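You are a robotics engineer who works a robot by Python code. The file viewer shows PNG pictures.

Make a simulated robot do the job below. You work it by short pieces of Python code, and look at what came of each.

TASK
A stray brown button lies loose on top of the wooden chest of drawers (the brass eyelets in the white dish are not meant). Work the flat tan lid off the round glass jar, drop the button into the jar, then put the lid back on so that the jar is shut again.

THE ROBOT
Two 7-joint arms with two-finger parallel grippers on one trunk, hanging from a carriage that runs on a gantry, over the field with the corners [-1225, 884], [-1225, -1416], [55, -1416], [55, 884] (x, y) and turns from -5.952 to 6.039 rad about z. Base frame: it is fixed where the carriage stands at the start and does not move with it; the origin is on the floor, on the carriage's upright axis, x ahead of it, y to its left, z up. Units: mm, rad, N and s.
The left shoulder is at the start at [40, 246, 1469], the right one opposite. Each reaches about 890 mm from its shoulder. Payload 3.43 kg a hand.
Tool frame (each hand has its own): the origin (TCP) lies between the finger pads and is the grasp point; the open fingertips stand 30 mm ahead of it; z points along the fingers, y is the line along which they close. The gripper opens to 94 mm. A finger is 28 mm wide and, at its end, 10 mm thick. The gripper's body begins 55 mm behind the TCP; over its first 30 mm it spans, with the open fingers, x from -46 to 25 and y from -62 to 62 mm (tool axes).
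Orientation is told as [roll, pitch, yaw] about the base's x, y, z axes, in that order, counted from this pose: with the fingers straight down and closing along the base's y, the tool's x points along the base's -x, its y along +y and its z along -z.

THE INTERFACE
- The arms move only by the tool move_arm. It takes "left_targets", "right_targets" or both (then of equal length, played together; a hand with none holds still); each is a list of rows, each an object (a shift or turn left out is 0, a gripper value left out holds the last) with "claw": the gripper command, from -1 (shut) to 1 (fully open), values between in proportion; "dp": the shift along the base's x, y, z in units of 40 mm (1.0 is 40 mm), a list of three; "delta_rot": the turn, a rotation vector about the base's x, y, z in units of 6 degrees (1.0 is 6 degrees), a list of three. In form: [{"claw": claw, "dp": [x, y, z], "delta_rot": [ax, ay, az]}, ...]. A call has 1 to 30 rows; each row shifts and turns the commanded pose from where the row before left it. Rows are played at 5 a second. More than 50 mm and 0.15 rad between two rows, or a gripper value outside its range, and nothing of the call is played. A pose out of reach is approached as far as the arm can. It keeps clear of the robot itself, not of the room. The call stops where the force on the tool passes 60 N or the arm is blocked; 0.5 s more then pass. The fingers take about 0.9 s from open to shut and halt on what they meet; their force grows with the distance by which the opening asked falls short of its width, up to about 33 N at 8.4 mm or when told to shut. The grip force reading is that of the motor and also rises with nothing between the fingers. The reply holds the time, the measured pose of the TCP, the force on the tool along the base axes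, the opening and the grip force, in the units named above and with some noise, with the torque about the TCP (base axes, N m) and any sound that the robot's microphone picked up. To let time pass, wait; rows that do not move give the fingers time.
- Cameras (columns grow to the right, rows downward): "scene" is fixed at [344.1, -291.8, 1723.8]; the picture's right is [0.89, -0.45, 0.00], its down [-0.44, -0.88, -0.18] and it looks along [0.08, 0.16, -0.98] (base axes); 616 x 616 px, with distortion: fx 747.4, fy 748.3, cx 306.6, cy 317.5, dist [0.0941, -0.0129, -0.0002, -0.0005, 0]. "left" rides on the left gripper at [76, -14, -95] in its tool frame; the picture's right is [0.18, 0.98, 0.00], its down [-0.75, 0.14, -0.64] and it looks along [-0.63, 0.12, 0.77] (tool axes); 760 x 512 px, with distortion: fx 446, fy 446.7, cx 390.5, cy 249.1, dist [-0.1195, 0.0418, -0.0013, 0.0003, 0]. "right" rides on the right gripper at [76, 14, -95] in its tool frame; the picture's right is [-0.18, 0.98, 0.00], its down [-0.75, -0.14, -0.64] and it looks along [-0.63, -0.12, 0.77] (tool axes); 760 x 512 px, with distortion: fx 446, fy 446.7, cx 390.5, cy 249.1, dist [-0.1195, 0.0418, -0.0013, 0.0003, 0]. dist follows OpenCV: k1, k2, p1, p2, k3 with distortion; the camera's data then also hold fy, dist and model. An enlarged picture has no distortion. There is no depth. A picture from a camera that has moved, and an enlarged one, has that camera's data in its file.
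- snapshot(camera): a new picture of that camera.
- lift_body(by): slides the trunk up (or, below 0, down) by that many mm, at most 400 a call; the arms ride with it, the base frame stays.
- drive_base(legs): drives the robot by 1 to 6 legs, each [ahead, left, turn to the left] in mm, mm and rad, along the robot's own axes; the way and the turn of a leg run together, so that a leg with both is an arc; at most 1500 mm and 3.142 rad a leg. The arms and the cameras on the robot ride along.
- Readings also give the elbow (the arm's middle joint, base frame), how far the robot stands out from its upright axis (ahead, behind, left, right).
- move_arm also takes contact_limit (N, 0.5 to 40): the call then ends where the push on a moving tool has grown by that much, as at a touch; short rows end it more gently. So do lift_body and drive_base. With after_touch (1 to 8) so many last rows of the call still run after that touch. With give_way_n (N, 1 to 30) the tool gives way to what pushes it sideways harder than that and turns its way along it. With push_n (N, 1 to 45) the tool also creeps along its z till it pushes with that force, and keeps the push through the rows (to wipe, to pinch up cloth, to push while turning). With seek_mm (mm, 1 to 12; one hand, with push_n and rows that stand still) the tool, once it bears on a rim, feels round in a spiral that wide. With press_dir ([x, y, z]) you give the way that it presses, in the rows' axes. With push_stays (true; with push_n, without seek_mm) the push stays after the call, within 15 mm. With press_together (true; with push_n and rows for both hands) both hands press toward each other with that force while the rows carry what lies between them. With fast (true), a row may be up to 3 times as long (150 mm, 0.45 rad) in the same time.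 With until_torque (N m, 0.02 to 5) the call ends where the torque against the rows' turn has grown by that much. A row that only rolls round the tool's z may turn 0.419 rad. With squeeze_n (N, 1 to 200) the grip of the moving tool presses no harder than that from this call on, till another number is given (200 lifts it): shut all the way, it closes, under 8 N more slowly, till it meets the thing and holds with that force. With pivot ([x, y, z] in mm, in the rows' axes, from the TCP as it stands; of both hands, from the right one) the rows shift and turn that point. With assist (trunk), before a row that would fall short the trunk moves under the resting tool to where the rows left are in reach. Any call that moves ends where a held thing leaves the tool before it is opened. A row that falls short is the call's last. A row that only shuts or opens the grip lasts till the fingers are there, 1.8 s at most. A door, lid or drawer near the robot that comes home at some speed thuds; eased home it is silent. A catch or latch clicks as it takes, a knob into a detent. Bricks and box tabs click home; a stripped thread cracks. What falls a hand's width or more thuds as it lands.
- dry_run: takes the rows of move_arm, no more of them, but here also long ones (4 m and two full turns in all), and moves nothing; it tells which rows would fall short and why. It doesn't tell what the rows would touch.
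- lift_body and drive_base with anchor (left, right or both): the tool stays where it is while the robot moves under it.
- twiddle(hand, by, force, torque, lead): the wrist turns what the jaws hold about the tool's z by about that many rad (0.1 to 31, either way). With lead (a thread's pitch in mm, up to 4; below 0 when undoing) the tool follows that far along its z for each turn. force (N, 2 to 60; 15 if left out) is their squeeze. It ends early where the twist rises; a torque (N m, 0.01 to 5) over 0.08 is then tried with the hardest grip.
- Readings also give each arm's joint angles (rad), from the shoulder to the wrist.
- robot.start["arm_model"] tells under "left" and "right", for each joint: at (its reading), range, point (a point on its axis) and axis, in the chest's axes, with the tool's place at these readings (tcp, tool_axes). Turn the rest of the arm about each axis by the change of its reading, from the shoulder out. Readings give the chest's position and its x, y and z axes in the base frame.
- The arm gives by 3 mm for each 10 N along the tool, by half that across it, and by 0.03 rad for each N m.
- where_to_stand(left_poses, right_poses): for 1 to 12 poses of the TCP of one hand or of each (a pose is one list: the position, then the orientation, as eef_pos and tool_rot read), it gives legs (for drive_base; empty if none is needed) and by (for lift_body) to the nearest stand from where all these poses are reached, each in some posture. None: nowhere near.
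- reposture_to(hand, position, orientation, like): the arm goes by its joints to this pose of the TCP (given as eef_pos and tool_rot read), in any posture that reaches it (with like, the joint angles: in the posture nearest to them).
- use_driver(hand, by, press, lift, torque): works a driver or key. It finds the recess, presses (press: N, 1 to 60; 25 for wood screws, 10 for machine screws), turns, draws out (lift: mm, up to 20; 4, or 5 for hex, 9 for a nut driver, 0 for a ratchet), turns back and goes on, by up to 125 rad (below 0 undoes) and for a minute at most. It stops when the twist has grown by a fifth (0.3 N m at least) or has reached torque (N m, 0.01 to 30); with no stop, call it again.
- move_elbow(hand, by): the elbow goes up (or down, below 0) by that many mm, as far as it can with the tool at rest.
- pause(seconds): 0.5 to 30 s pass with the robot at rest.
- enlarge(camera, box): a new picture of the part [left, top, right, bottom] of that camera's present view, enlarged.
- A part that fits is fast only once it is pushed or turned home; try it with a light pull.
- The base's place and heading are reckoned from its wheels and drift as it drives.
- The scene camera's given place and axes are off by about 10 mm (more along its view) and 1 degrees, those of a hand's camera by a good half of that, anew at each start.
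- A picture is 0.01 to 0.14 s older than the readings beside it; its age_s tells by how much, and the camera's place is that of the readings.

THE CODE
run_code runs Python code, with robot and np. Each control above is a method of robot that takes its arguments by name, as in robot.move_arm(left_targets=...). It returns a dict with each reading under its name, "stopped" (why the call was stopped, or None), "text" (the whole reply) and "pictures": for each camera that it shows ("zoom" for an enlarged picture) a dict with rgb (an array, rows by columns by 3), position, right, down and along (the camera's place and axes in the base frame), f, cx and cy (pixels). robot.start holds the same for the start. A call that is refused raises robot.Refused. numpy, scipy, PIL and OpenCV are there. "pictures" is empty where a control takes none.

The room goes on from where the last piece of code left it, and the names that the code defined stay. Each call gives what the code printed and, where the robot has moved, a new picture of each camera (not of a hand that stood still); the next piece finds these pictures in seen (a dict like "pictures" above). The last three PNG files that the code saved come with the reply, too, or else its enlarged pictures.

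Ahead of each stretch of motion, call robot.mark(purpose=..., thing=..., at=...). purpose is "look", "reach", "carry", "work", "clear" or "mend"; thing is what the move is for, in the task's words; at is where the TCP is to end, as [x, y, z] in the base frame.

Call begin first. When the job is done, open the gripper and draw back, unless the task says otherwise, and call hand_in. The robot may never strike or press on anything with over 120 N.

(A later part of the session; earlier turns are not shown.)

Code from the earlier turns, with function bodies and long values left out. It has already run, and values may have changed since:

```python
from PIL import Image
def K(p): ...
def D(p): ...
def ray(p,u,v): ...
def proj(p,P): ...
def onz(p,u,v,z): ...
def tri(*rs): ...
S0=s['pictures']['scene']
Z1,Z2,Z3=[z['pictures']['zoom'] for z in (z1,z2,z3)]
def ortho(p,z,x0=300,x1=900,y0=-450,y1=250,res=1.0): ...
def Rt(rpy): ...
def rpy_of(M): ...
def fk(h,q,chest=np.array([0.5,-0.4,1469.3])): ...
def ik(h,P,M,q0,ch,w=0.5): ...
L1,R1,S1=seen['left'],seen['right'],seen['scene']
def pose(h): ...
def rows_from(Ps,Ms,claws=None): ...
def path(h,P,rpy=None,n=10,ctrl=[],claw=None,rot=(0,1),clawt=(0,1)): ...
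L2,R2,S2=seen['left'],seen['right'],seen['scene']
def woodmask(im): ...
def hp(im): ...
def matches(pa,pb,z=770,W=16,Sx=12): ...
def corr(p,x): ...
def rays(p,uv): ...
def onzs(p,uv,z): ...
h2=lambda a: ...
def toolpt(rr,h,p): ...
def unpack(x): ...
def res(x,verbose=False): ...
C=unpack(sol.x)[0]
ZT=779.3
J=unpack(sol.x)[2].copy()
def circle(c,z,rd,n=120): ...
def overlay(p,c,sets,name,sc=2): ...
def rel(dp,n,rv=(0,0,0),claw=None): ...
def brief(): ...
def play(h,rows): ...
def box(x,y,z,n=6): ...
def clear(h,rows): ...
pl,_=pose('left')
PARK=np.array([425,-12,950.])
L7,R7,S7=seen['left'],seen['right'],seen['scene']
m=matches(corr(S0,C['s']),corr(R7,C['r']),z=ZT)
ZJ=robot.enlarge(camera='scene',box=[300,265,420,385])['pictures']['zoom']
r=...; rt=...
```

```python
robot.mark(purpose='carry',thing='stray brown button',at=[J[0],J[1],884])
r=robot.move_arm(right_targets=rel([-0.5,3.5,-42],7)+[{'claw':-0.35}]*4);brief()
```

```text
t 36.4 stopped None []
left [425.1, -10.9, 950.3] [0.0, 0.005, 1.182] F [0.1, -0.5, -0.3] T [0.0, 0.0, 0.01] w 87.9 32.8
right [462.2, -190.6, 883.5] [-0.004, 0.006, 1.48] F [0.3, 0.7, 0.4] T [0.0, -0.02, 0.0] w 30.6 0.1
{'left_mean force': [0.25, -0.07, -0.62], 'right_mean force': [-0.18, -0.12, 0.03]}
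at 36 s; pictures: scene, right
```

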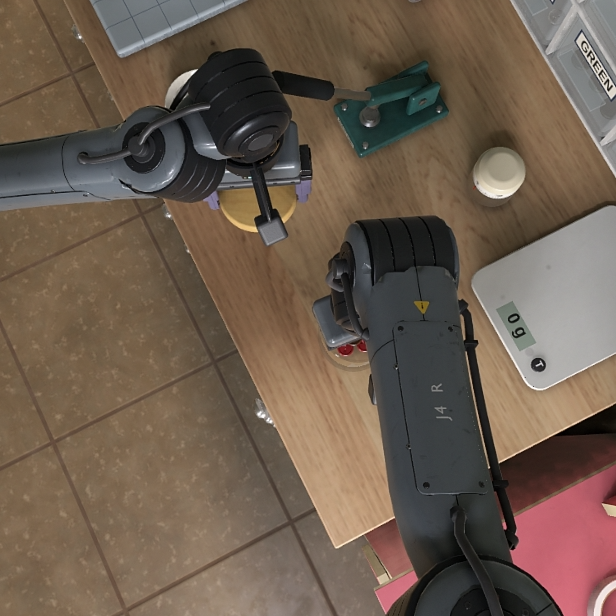

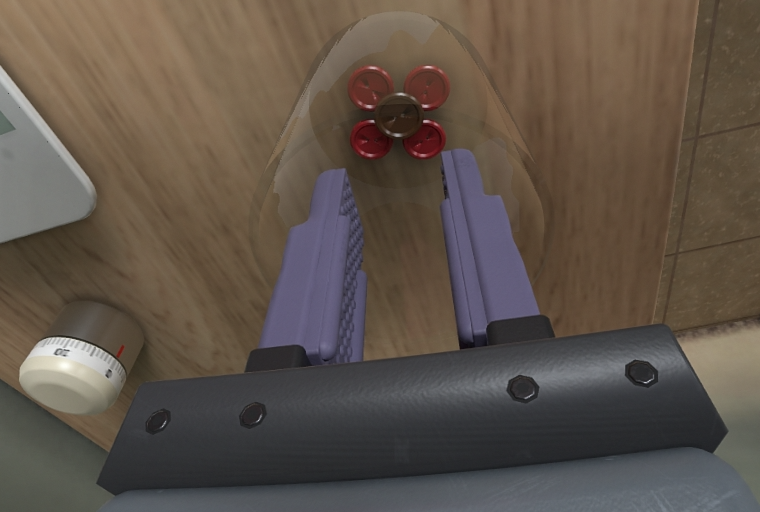

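```python
p0,_=pose('right');pk,_=pose('left')
back=pk+(pl-PARK)+[0,0,6]
OUT=[440,-345,900]
rt=path('right',OUT,[0,-np.radians(48),np.radians(82)],20,ctrl=[p0+[0,0,70],p0+[0,0,90],[450,-290,945]],rot=(0.33,1),claw=(-0.35,1),clawt=(0.45,0.85))
lt=[{'dp':[0,0,0]}]*8+path('left',back,None,16,ctrl=[back+[-8,40,22],back+[0,0,18]])
rt+=[{'dp':[0,0,0]}]*(len(lt)-len(rt))
HAND=np.vstack([box((-14,14),(-30,30),(-55,30)),box((-46,25),(-62,62),(-120,-55)),box((-50,50),(-50,50),(-240,-120))])
cl=clear('right',rt);print(cl)
LH=np.vstack([box((60,108),(-32,2),(-125,-85)),box((-45,45),(-60,60),(15,42))])
from scipy.spatial.distance import cdist
gap=[round(cdist(a[0]+HAND@a[1].T,b[0]+LH@b[1].T).min()) for a,b in zip(play('right',rt),play('left',lt))];print(gap)
d=robot.dry_run(left_targets=lt,right_targets=rt);print(d['text'])
if 'every row' in d['text'] and min(gap)>20 and min(c[0] for c in cl[7:])>10:
    robot.mark(purpose='carry',thing='flat tan lid',at=back.tolist())
    r=robot.move_arm(left_targets=lt,right_targets=rt);brief()
```

```text
[(0.0, 76), (0.0, 82), (0.0, 90), (0.0, 100), (5.8, 110), (15.9, 121), (24.7, 129), (31.2, 136), (34.8, 139), (35.6, 140), (35.7, 138), (35.9, 134), (37.2, 128), (42.5, 120), (51.2, 113), (60.7, 106), (69.3, 99), (75.8, 95), (80.0, 91), (81.4, 90), (81.4, 90), (81.4, 90), (81.4, 90), (81.4, 90)]
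[13, 13, 13, 14, 15, 17, 21, 30, 40, 45, 47, 49, 52, 56, 62, 69, 74, 75, 73, 71, 69, 68, 68, 68]
every row is in reach
at 36 s; pictures: scene
```

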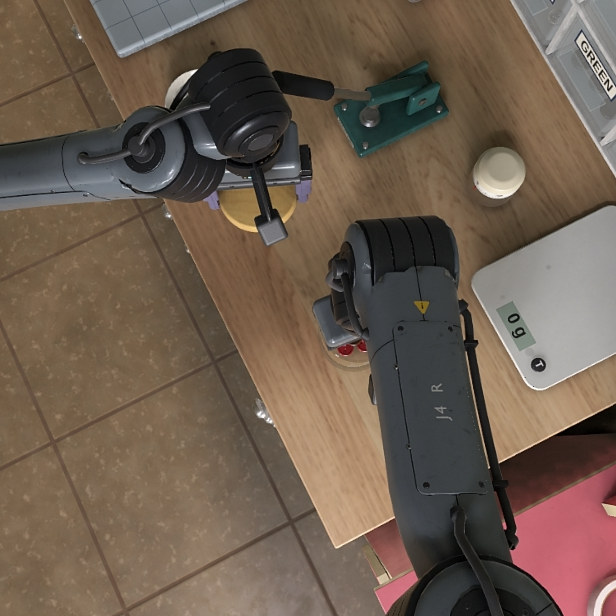

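```python
robot.mark(purpose='carry',thing='flat tan lid',at=back.tolist())
r=robot.move_arm(left_targets=lt,right_targets=rt);brief()
R8=robot.snapshot(camera='right')['pictures']['right']
u=proj(corr(R8,C['r']),np.r_[J,888])[0];print(u)
BOX=[int(u[0]-100),int(u[1]-67),int(u[0]+100),int(u[1]+67)]
ZR8=robot.enlarge(camera='right',box=BOX)['pictures']['zoom']
overlay(ZR8,C['r'],[(circle(J,884.1,44.6,60),(0,0,255),1),(circle(J,884.1+15,44.6,60),(255,0,0),1)],'a.png')
```

```text
t 41.5 stopped None []
left [461.8, -190.7, 930.9] [0.0, 0.005, 1.182] F [0.3, 0.0, 0.3] T [0.0, 0.0, -0.02] w 87.9 32.8
right [439.6, -343.0, 900.2] [-0.009, -0.841, 1.445] F [0.3, 0.2, -0.8] T [-0.01, 0.01, 0.02] w 94.0 0.0
{}
[421.01 235.46]
at 42 s; pictures: scene, right, left, a.png
```

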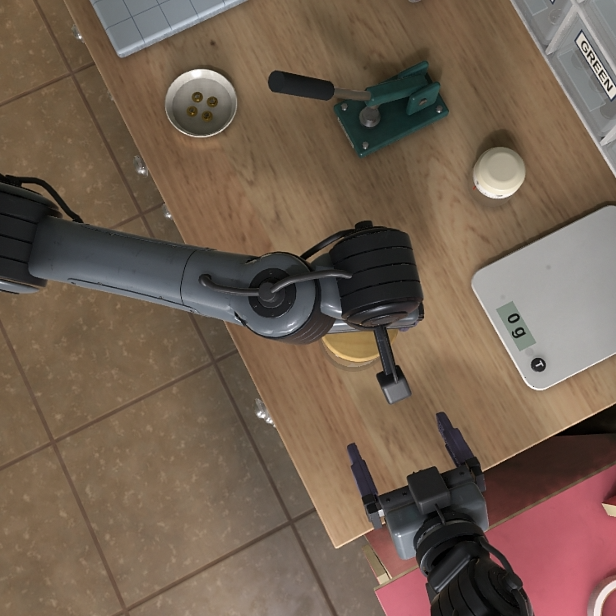

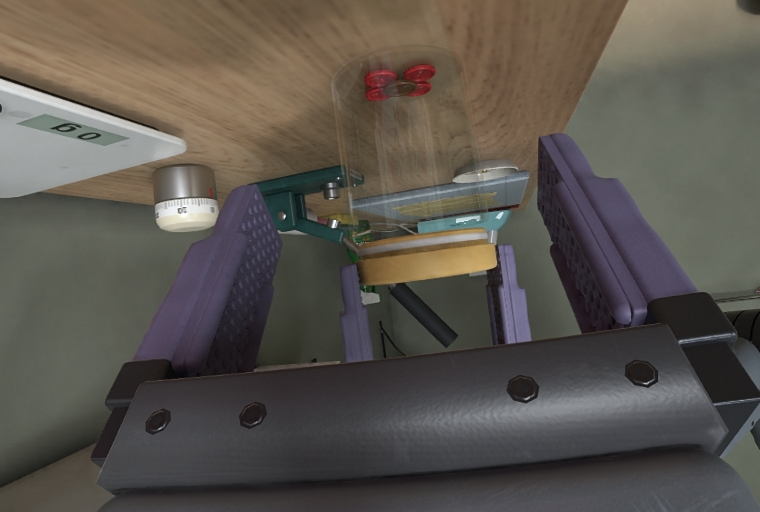

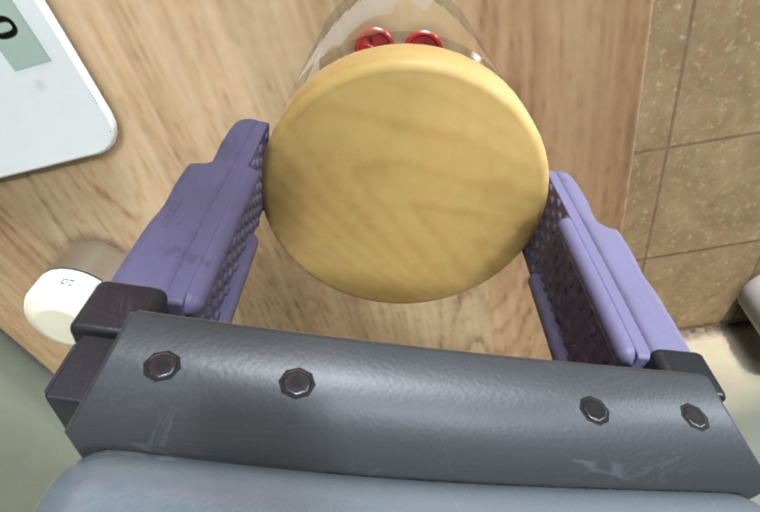

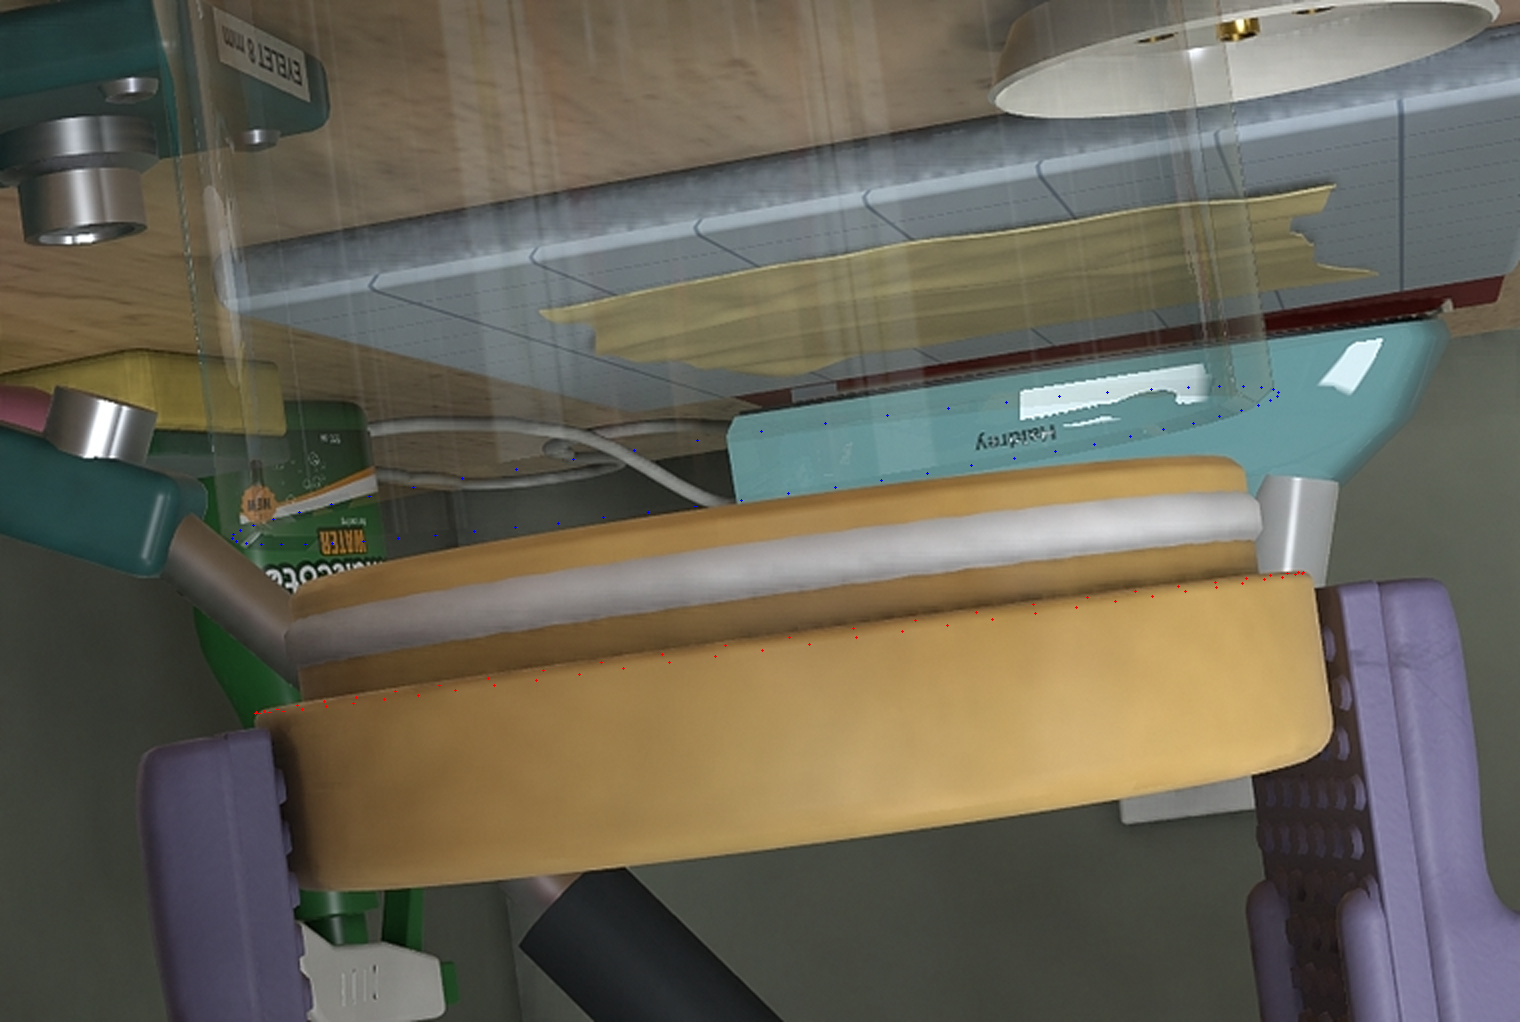

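```python
ZJ2=robot.enlarge(camera='scene',box=[300,265,420,385])['pictures']['zoom']
overlay(ZJ2,C['s'],[(circle(J,899.1,44.6,60),(0,0,255),1),(circle(J,782,44.6,60),(0,255,0),1)],'a.png')
```

```text
at 42 s; pictures: a.png
```

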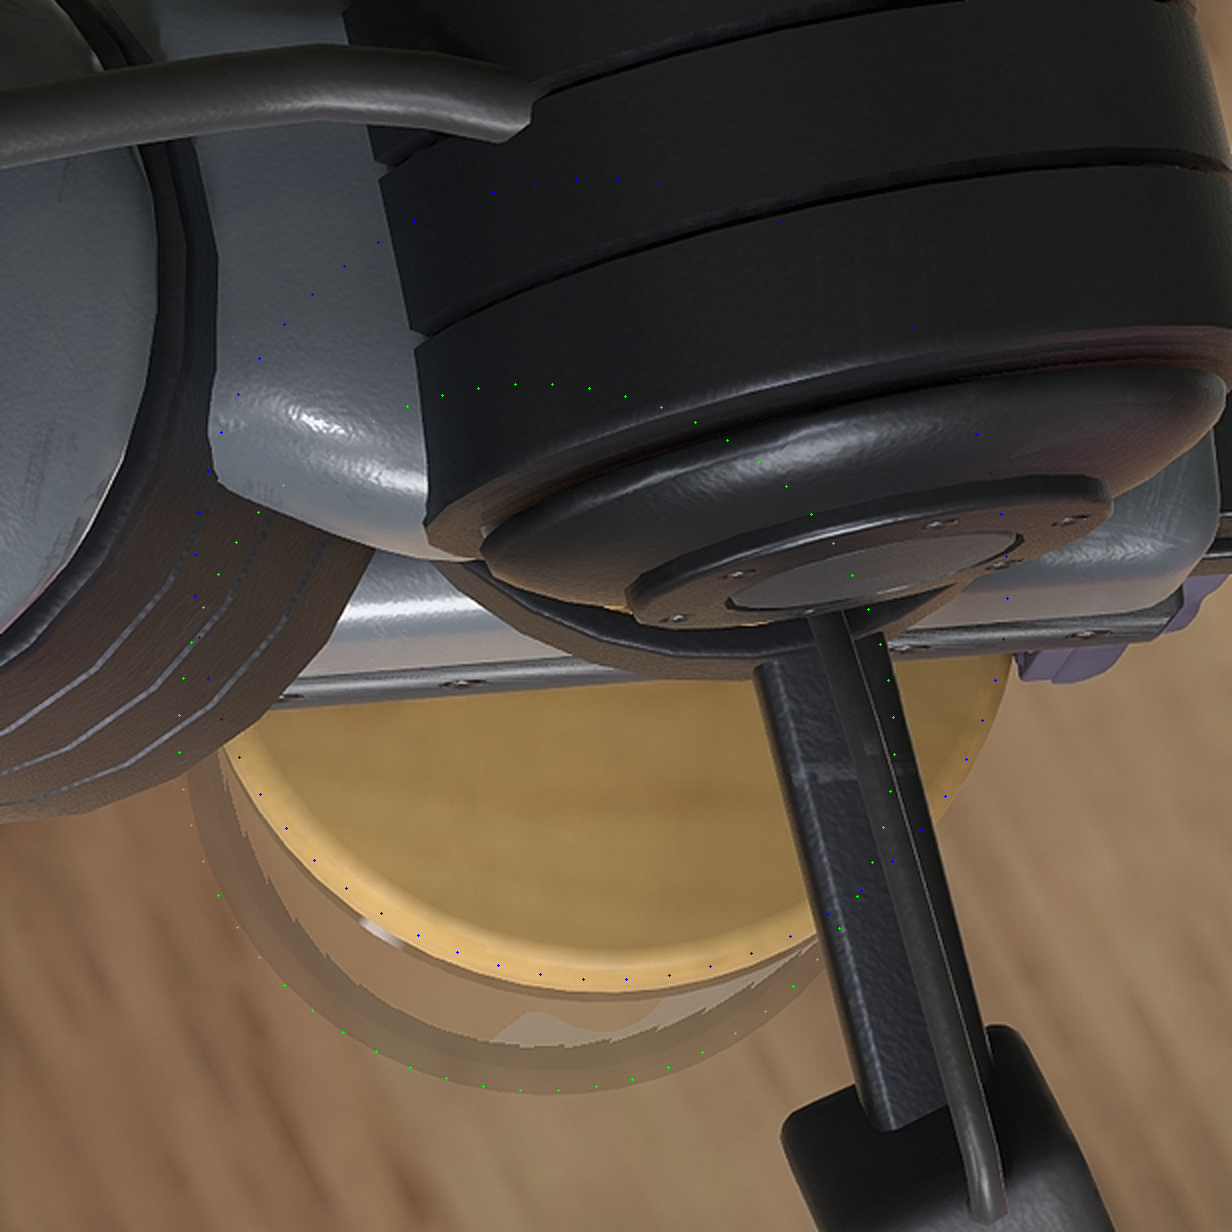

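```python
robot.mark(purpose='work',thing='flat tan lid',at=[462,-190,915])
lt=[{'dp':[0.15/40,0.3/40,-1.5/40]},{'dp':[0.15/40,0.3/40,-2/40]}]+[{'dp':[0,0,-2/40]}]*5+[{'dp':[0,0,-1.5/40]}]*7
r=robot.move_arm(left_targets=lt,contact_limit=25);brief()
ZR9=robot.enlarge(camera='right',box=BOX)['pictures']['zoom']
overlay(ZR9,C['r'],[(circle(J,884.1,44.6,60),(0,0,255),1)],'a.png')
```

```text
t 44.7 stopped None [('heard', 'snap')]
left [462.4, -190.4, 915.9] [0.0, 0.005, 1.182] F [-5.2, 4.2, 22.8] T [0.24, 0.17, 0.02] w 87.9 33.3
right [440.1, -342.5, 900.0] [-0.009, -0.841, 1.445] F [-0.1, -0.2, 0.4] T [0.02, 0.02, 0.03] w 94.0 0.0
{'heard': 'snap'}
at 45 s; pictures: scene, left, a.png
```

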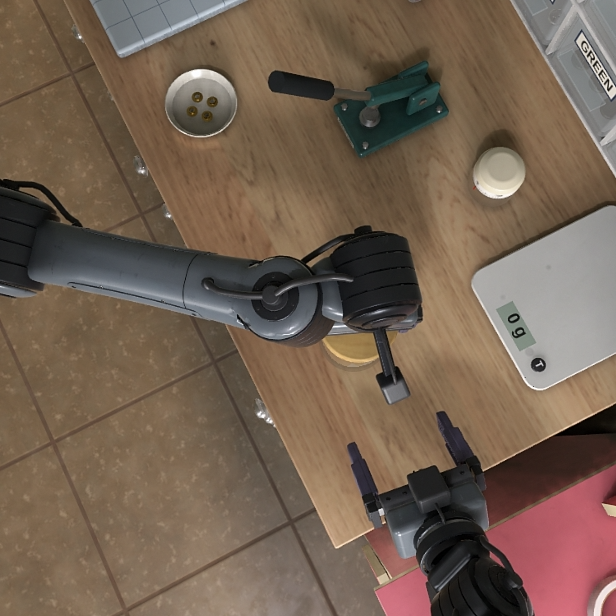

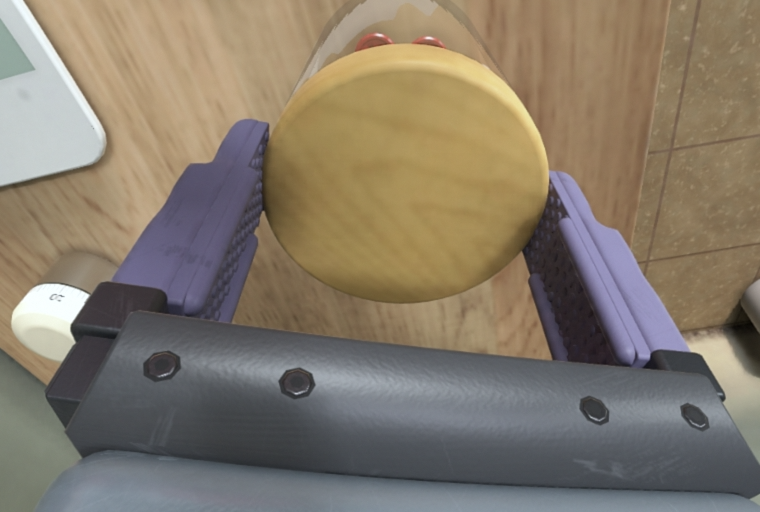

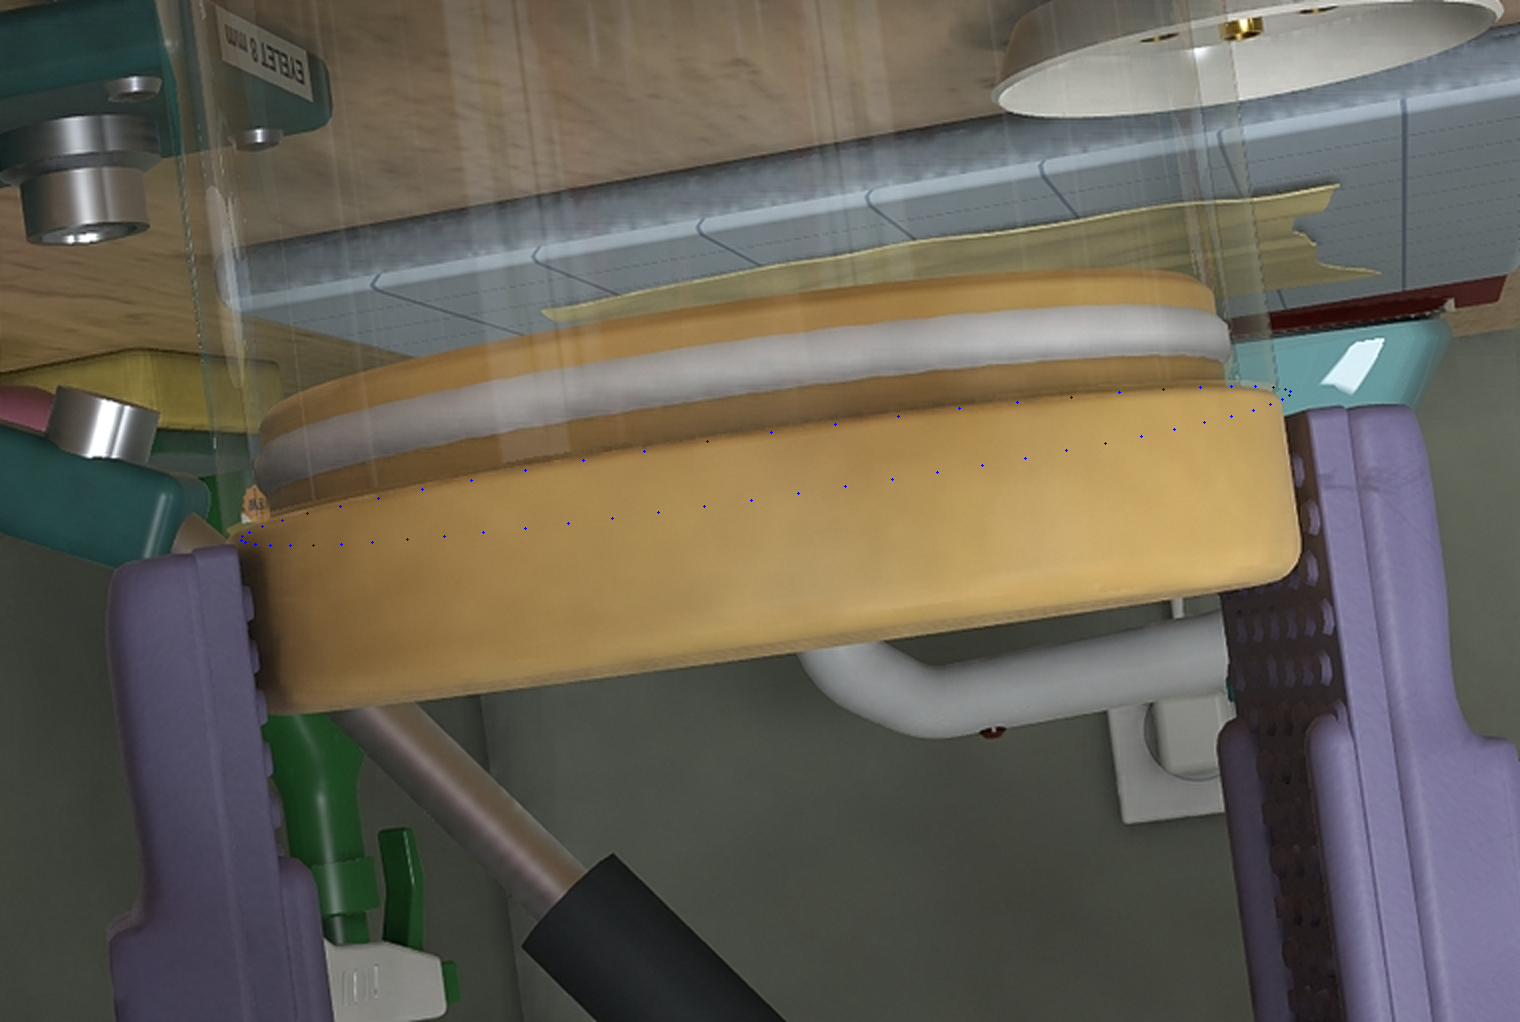

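```python
robot.mark(purpose='work',thing='flat tan lid',at=[462,-190,919])
r=robot.move_arm(left_targets=rel([0,0,11.5],6)+[{'dp':[0,0,0]}]*2);brief()
ZR10=robot.enlarge(camera='right',box=BOX)['pictures']['zoom']
overlay(ZR10,C['r'],[(circle(J,884.1,44.6,60),(0,0,255),1)],'a.png')
```

```text
t 46.4 stopped None []
left [462.0, -190.2, 916.7] [0.0, 0.005, 1.182] F [-0.3, 0.1, -4.4] T [0.0, 0.01, -0.05] w 87.9 32.6
right [439.5, -343.0, 900.5] [-0.009, -0.838, 1.445] F [-0.3, 0.3, 0.3] T [0.02, -0.04, 0.03] w 94.0 0.0
{'left_mean force': [-0.03, -0.03, -3.61], 'right_mean force': [-0.24, -0.61, -0.38]}
at 46 s; pictures: scene, a.png
```

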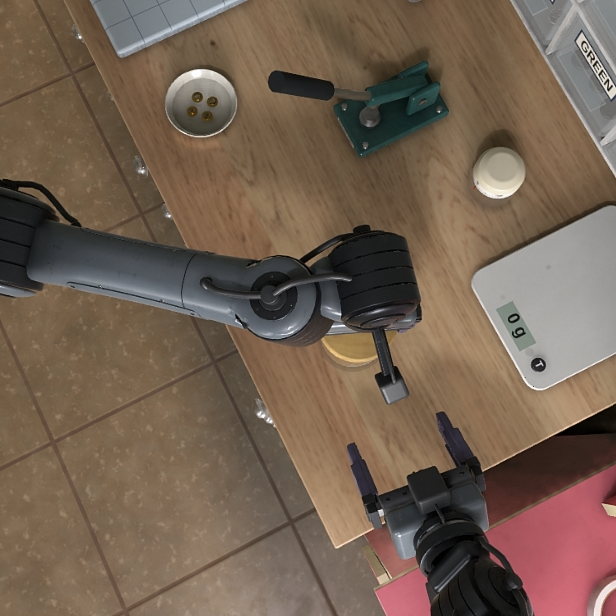

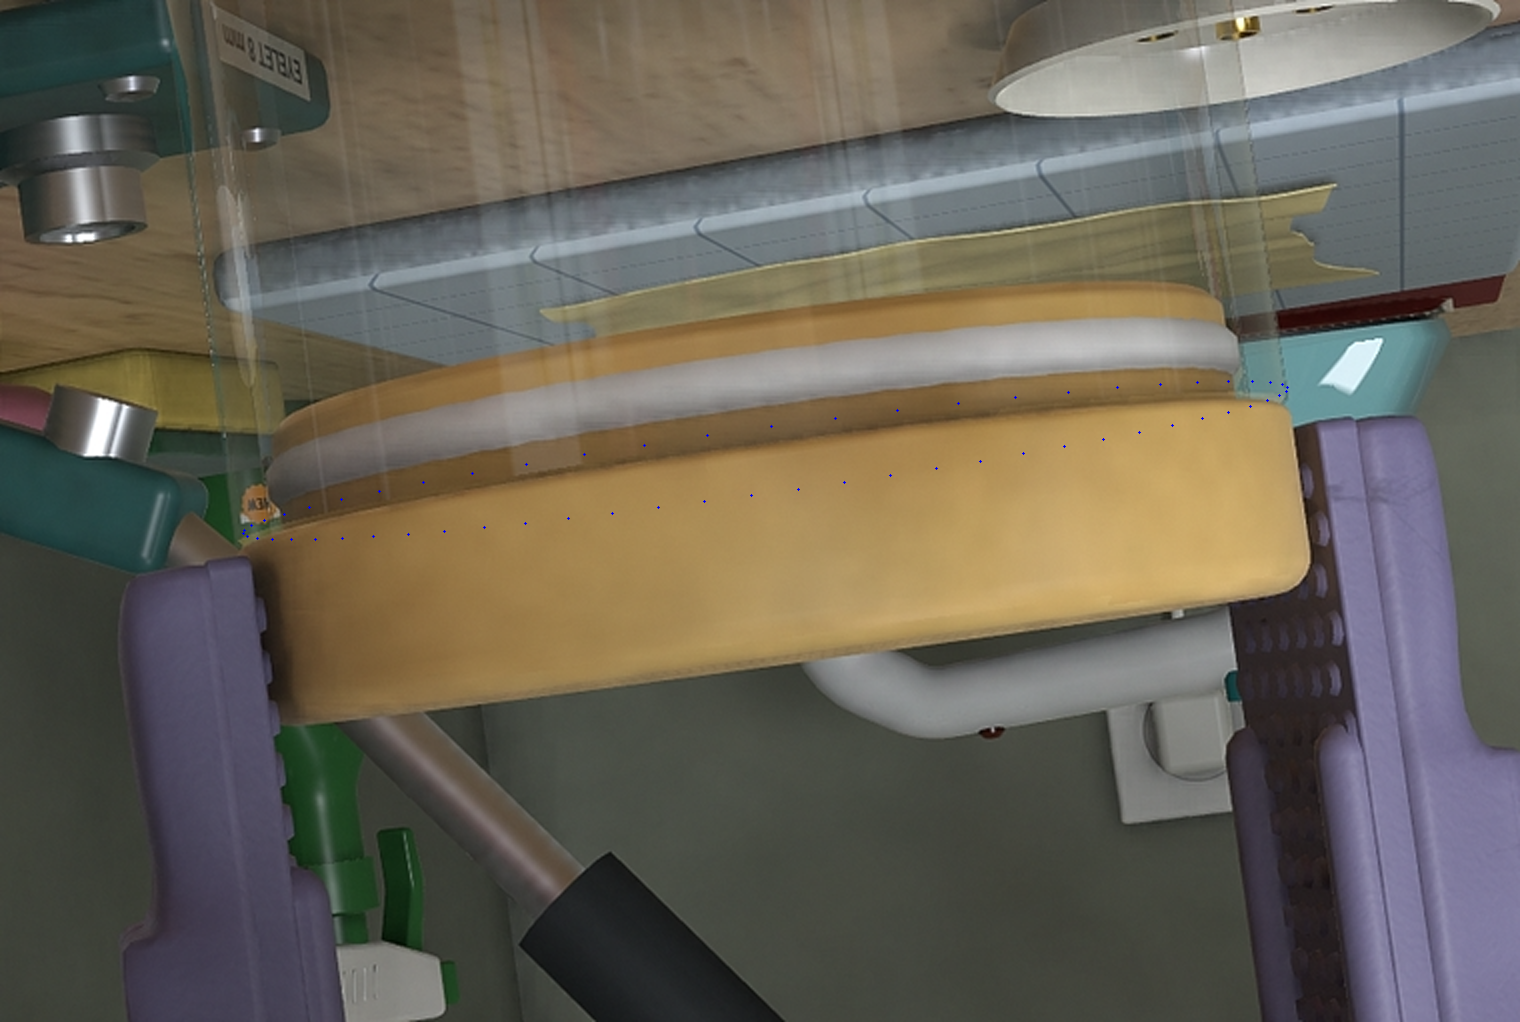

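```python
robot.mark(purpose='clear',thing='flat tan lid',at=[430,-70,975])
r=robot.move_arm(left_targets=rel([0,0,-2.8],3));brief()
if r['left_contact_force'][2]>-1.5:
    p0,_=pose('left')
    lt=[{'claw':1}]*4+path('left',[430,-70,975],None,14,ctrl=[p0+[0,0,35],p0+[0,0,60]])
    d=robot.dry_run(left_targets=lt);print(d['text'])
    if 'every row' in d['text']:
        r=robot.move_arm(left_targets=lt);brief()
        Image.fromarray(robot.enlarge(camera='right',box=[220,25,620,295])['pictures']['zoom']['rgb'][::-1,::-1]).save('b.png')
        overlay(robot.enlarge(camera='right',box=BOX)['pictures']['zoom'],C['r'],[(circle(J,884.1,44.6,60),(0,0,255),1)],'a.png')
        Image.fromarray(np.hstack([Z1['rgb'],robot.enlarge(camera='scene',box=[300,265,420,385])['pictures']['zoom']['rgb']])).save('c.png')
```

```text
t 47.2 stopped None []
left [462.4, -190.2, 916.7] [0.0, 0.005, 1.182] F [0.2, 1.3, -2.0] T [0.01, -0.03, 0.0] w 87.9 33.2
right [439.6, -342.9, 900.3] [-0.009, -0.838, 1.445] F [-0.7, -1.2, -0.2] T [-0.04, -0.01, -0.01] w 94.0 0.0
{}
at 47 s; pictures: scene
```

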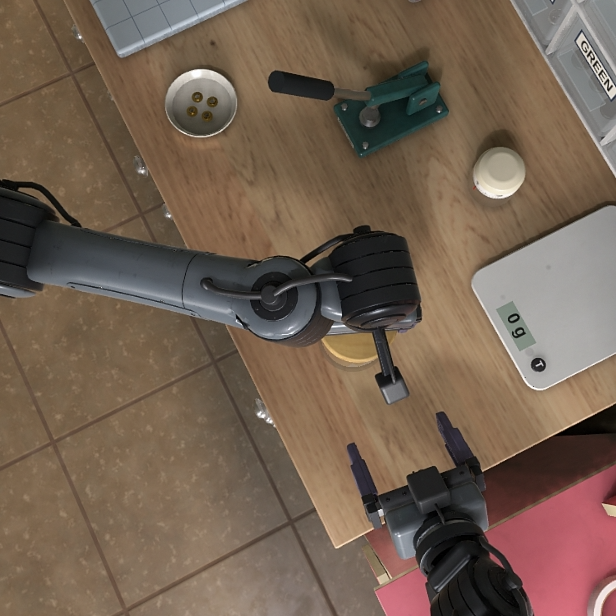

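```python
p0,_=pose('left')
lt=[{'dp':[0,0,-1.2/40]}]+[{'claw':1}]*4+path('left',[430,-70,975],None,14,ctrl=[p0+[0,0,35],p0+[0,0,60]])
d=robot.dry_run(left_targets=lt);print(d['text'])
if 'every row' in d['text']:
    r=robot.move_arm(left_targets=lt);brief()
    Image.fromarray(robot.enlarge(camera='right',box=[220,25,620,295])['pictures']['zoom']['rgb'][::-1,::-1].copy()).save('b.png')
    overlay(robot.enlarge(camera='right',box=BOX)['pictures']['zoom'],C['r'],[(circle(J,884.1,44.6,60),(0,0,255),1)],'a.png')
    Image.fromarray(np.hstack([Z1['rgb'],robot.enlarge(camera='scene',box=[300,265,420,385])['pictures']['zoom']['rgb']])).save('c.png')
```

```text
left hand would fall short: row 15, 16, 17, 19 (row 15: joint 6 at its end (1 is at the shoulder); short by 5.0 mm and 0.0 rad; another posture of the arm reaches the last pose; with assist the robot looks for a place from which the rows are in reach)
at 47 s; pictures: scene
```

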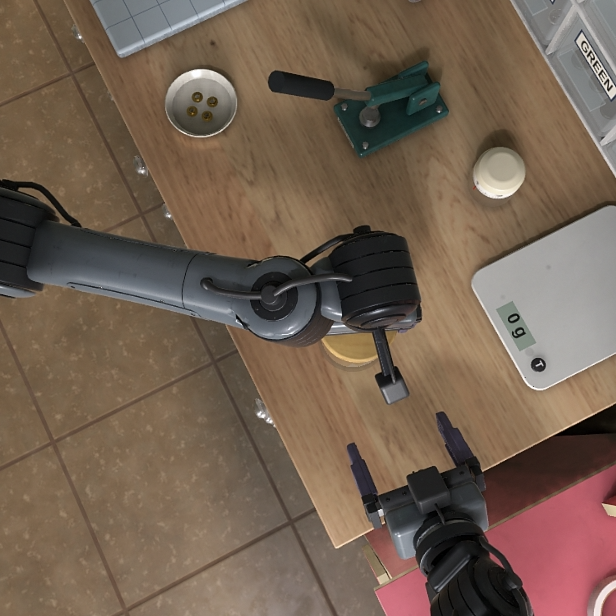

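```python
END=[435,-60,952]
lt=[{'dp':[0,0,-1.2/40]}]+[{'claw':1}]*4+path('left',END,None,16,ctrl=[p0+[0,0,32],p0+[0,0,48]])
d=robot.dry_run(left_targets=lt);print(d['text'])
if 'every row' in d['text']:
    robot.mark(purpose='clear',thing='flat tan lid',at=END)
    r=robot.move_arm(left_targets=lt);brief()
    Image.fromarray(robot.enlarge(camera='right',box=[220,25,620,295])['pictures']['zoom']['rgb'][::-1,::-1].copy()).save('b.png')
    overlay(robot.enlarge(camera='right',box=BOX)['pictures']['zoom'],C['r'],[(circle(J,884.1,44.6,60),(0,0,255),1)],'a.png')
    Image.fromarray(np.hstack([Z1['rgb'],robot.enlarge(camera='scene',box=[300,265,420,385])['pictures']['zoom']['rgb']])).save('c.png')
```

```text
every row is in reach
t 52.1 stopped None []
left [434.4, -58.9, 948.8] [0.0, 0.005, 1.182] F [-0.4, 0.5, 0.0] T [0.01, 0.02, 0.02] w 93.9 0.1
right [439.6, -343.0, 900.2] [-0.008, -0.838, 1.445] F [0.2, -0.3, -0.1] T [0.01, -0.03, 0.01] w 94.0 0.0
{}
at 52 s; pictures: scene, left, b.png, a.png, c.png
```

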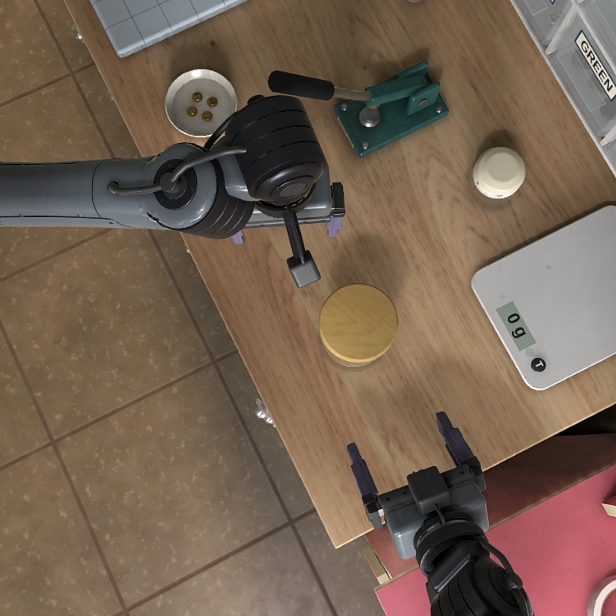

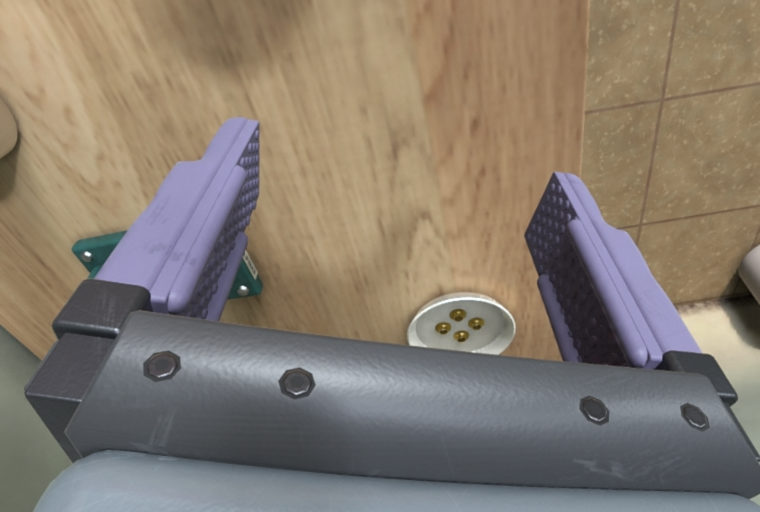

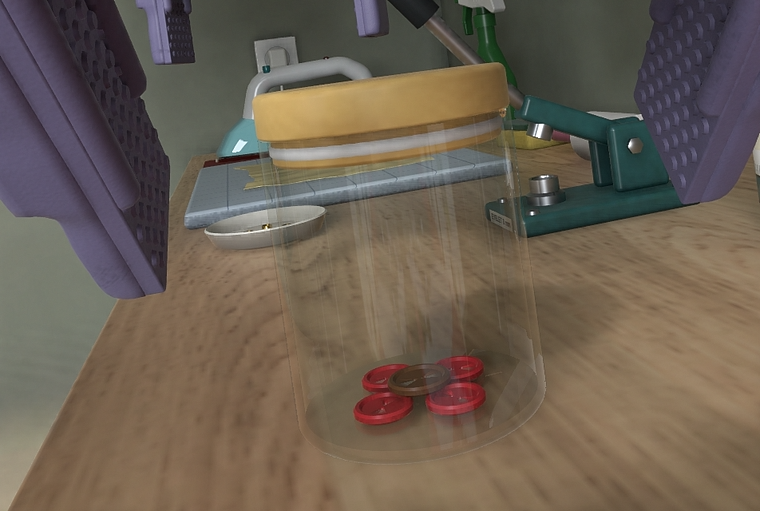

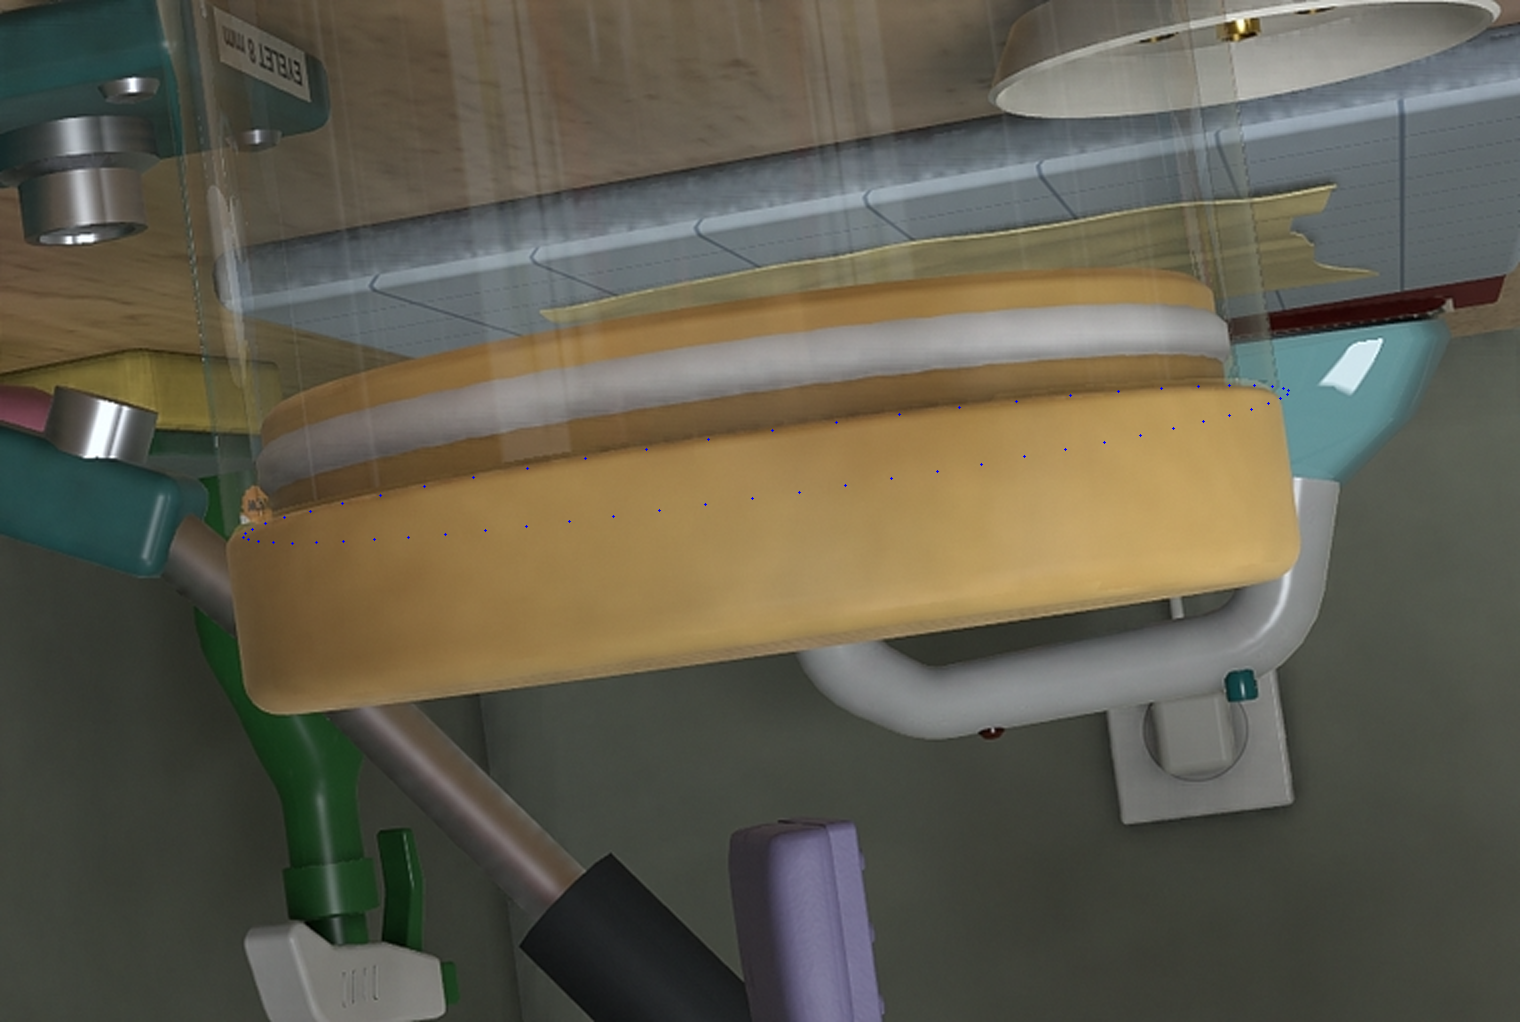

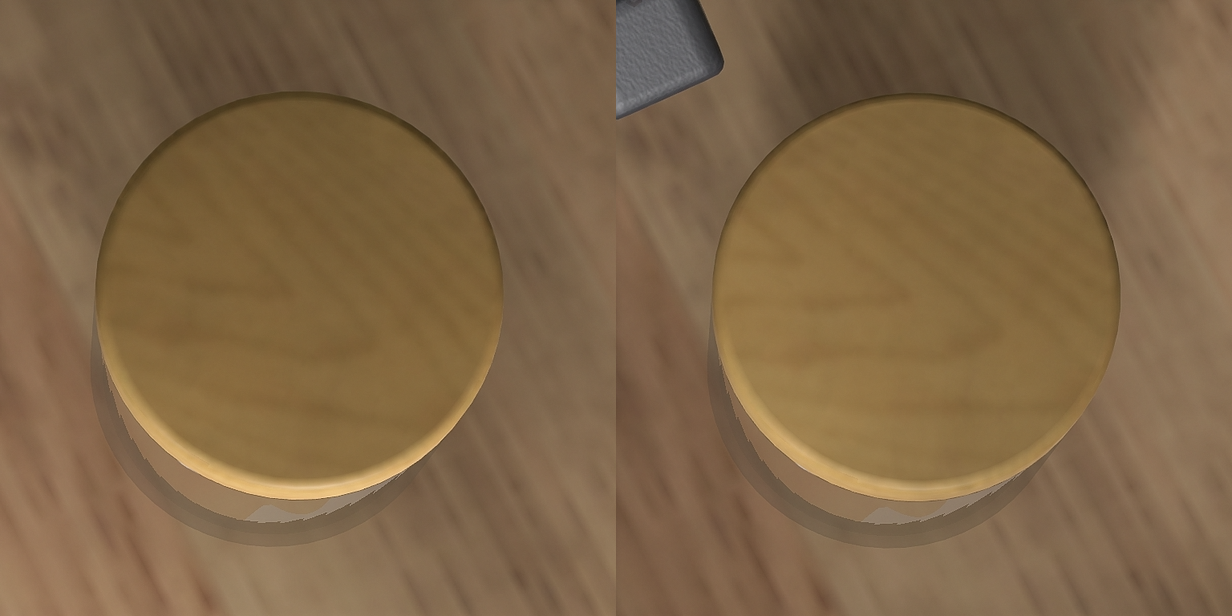

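Request:
hand_in()

```text
Handed in.
```

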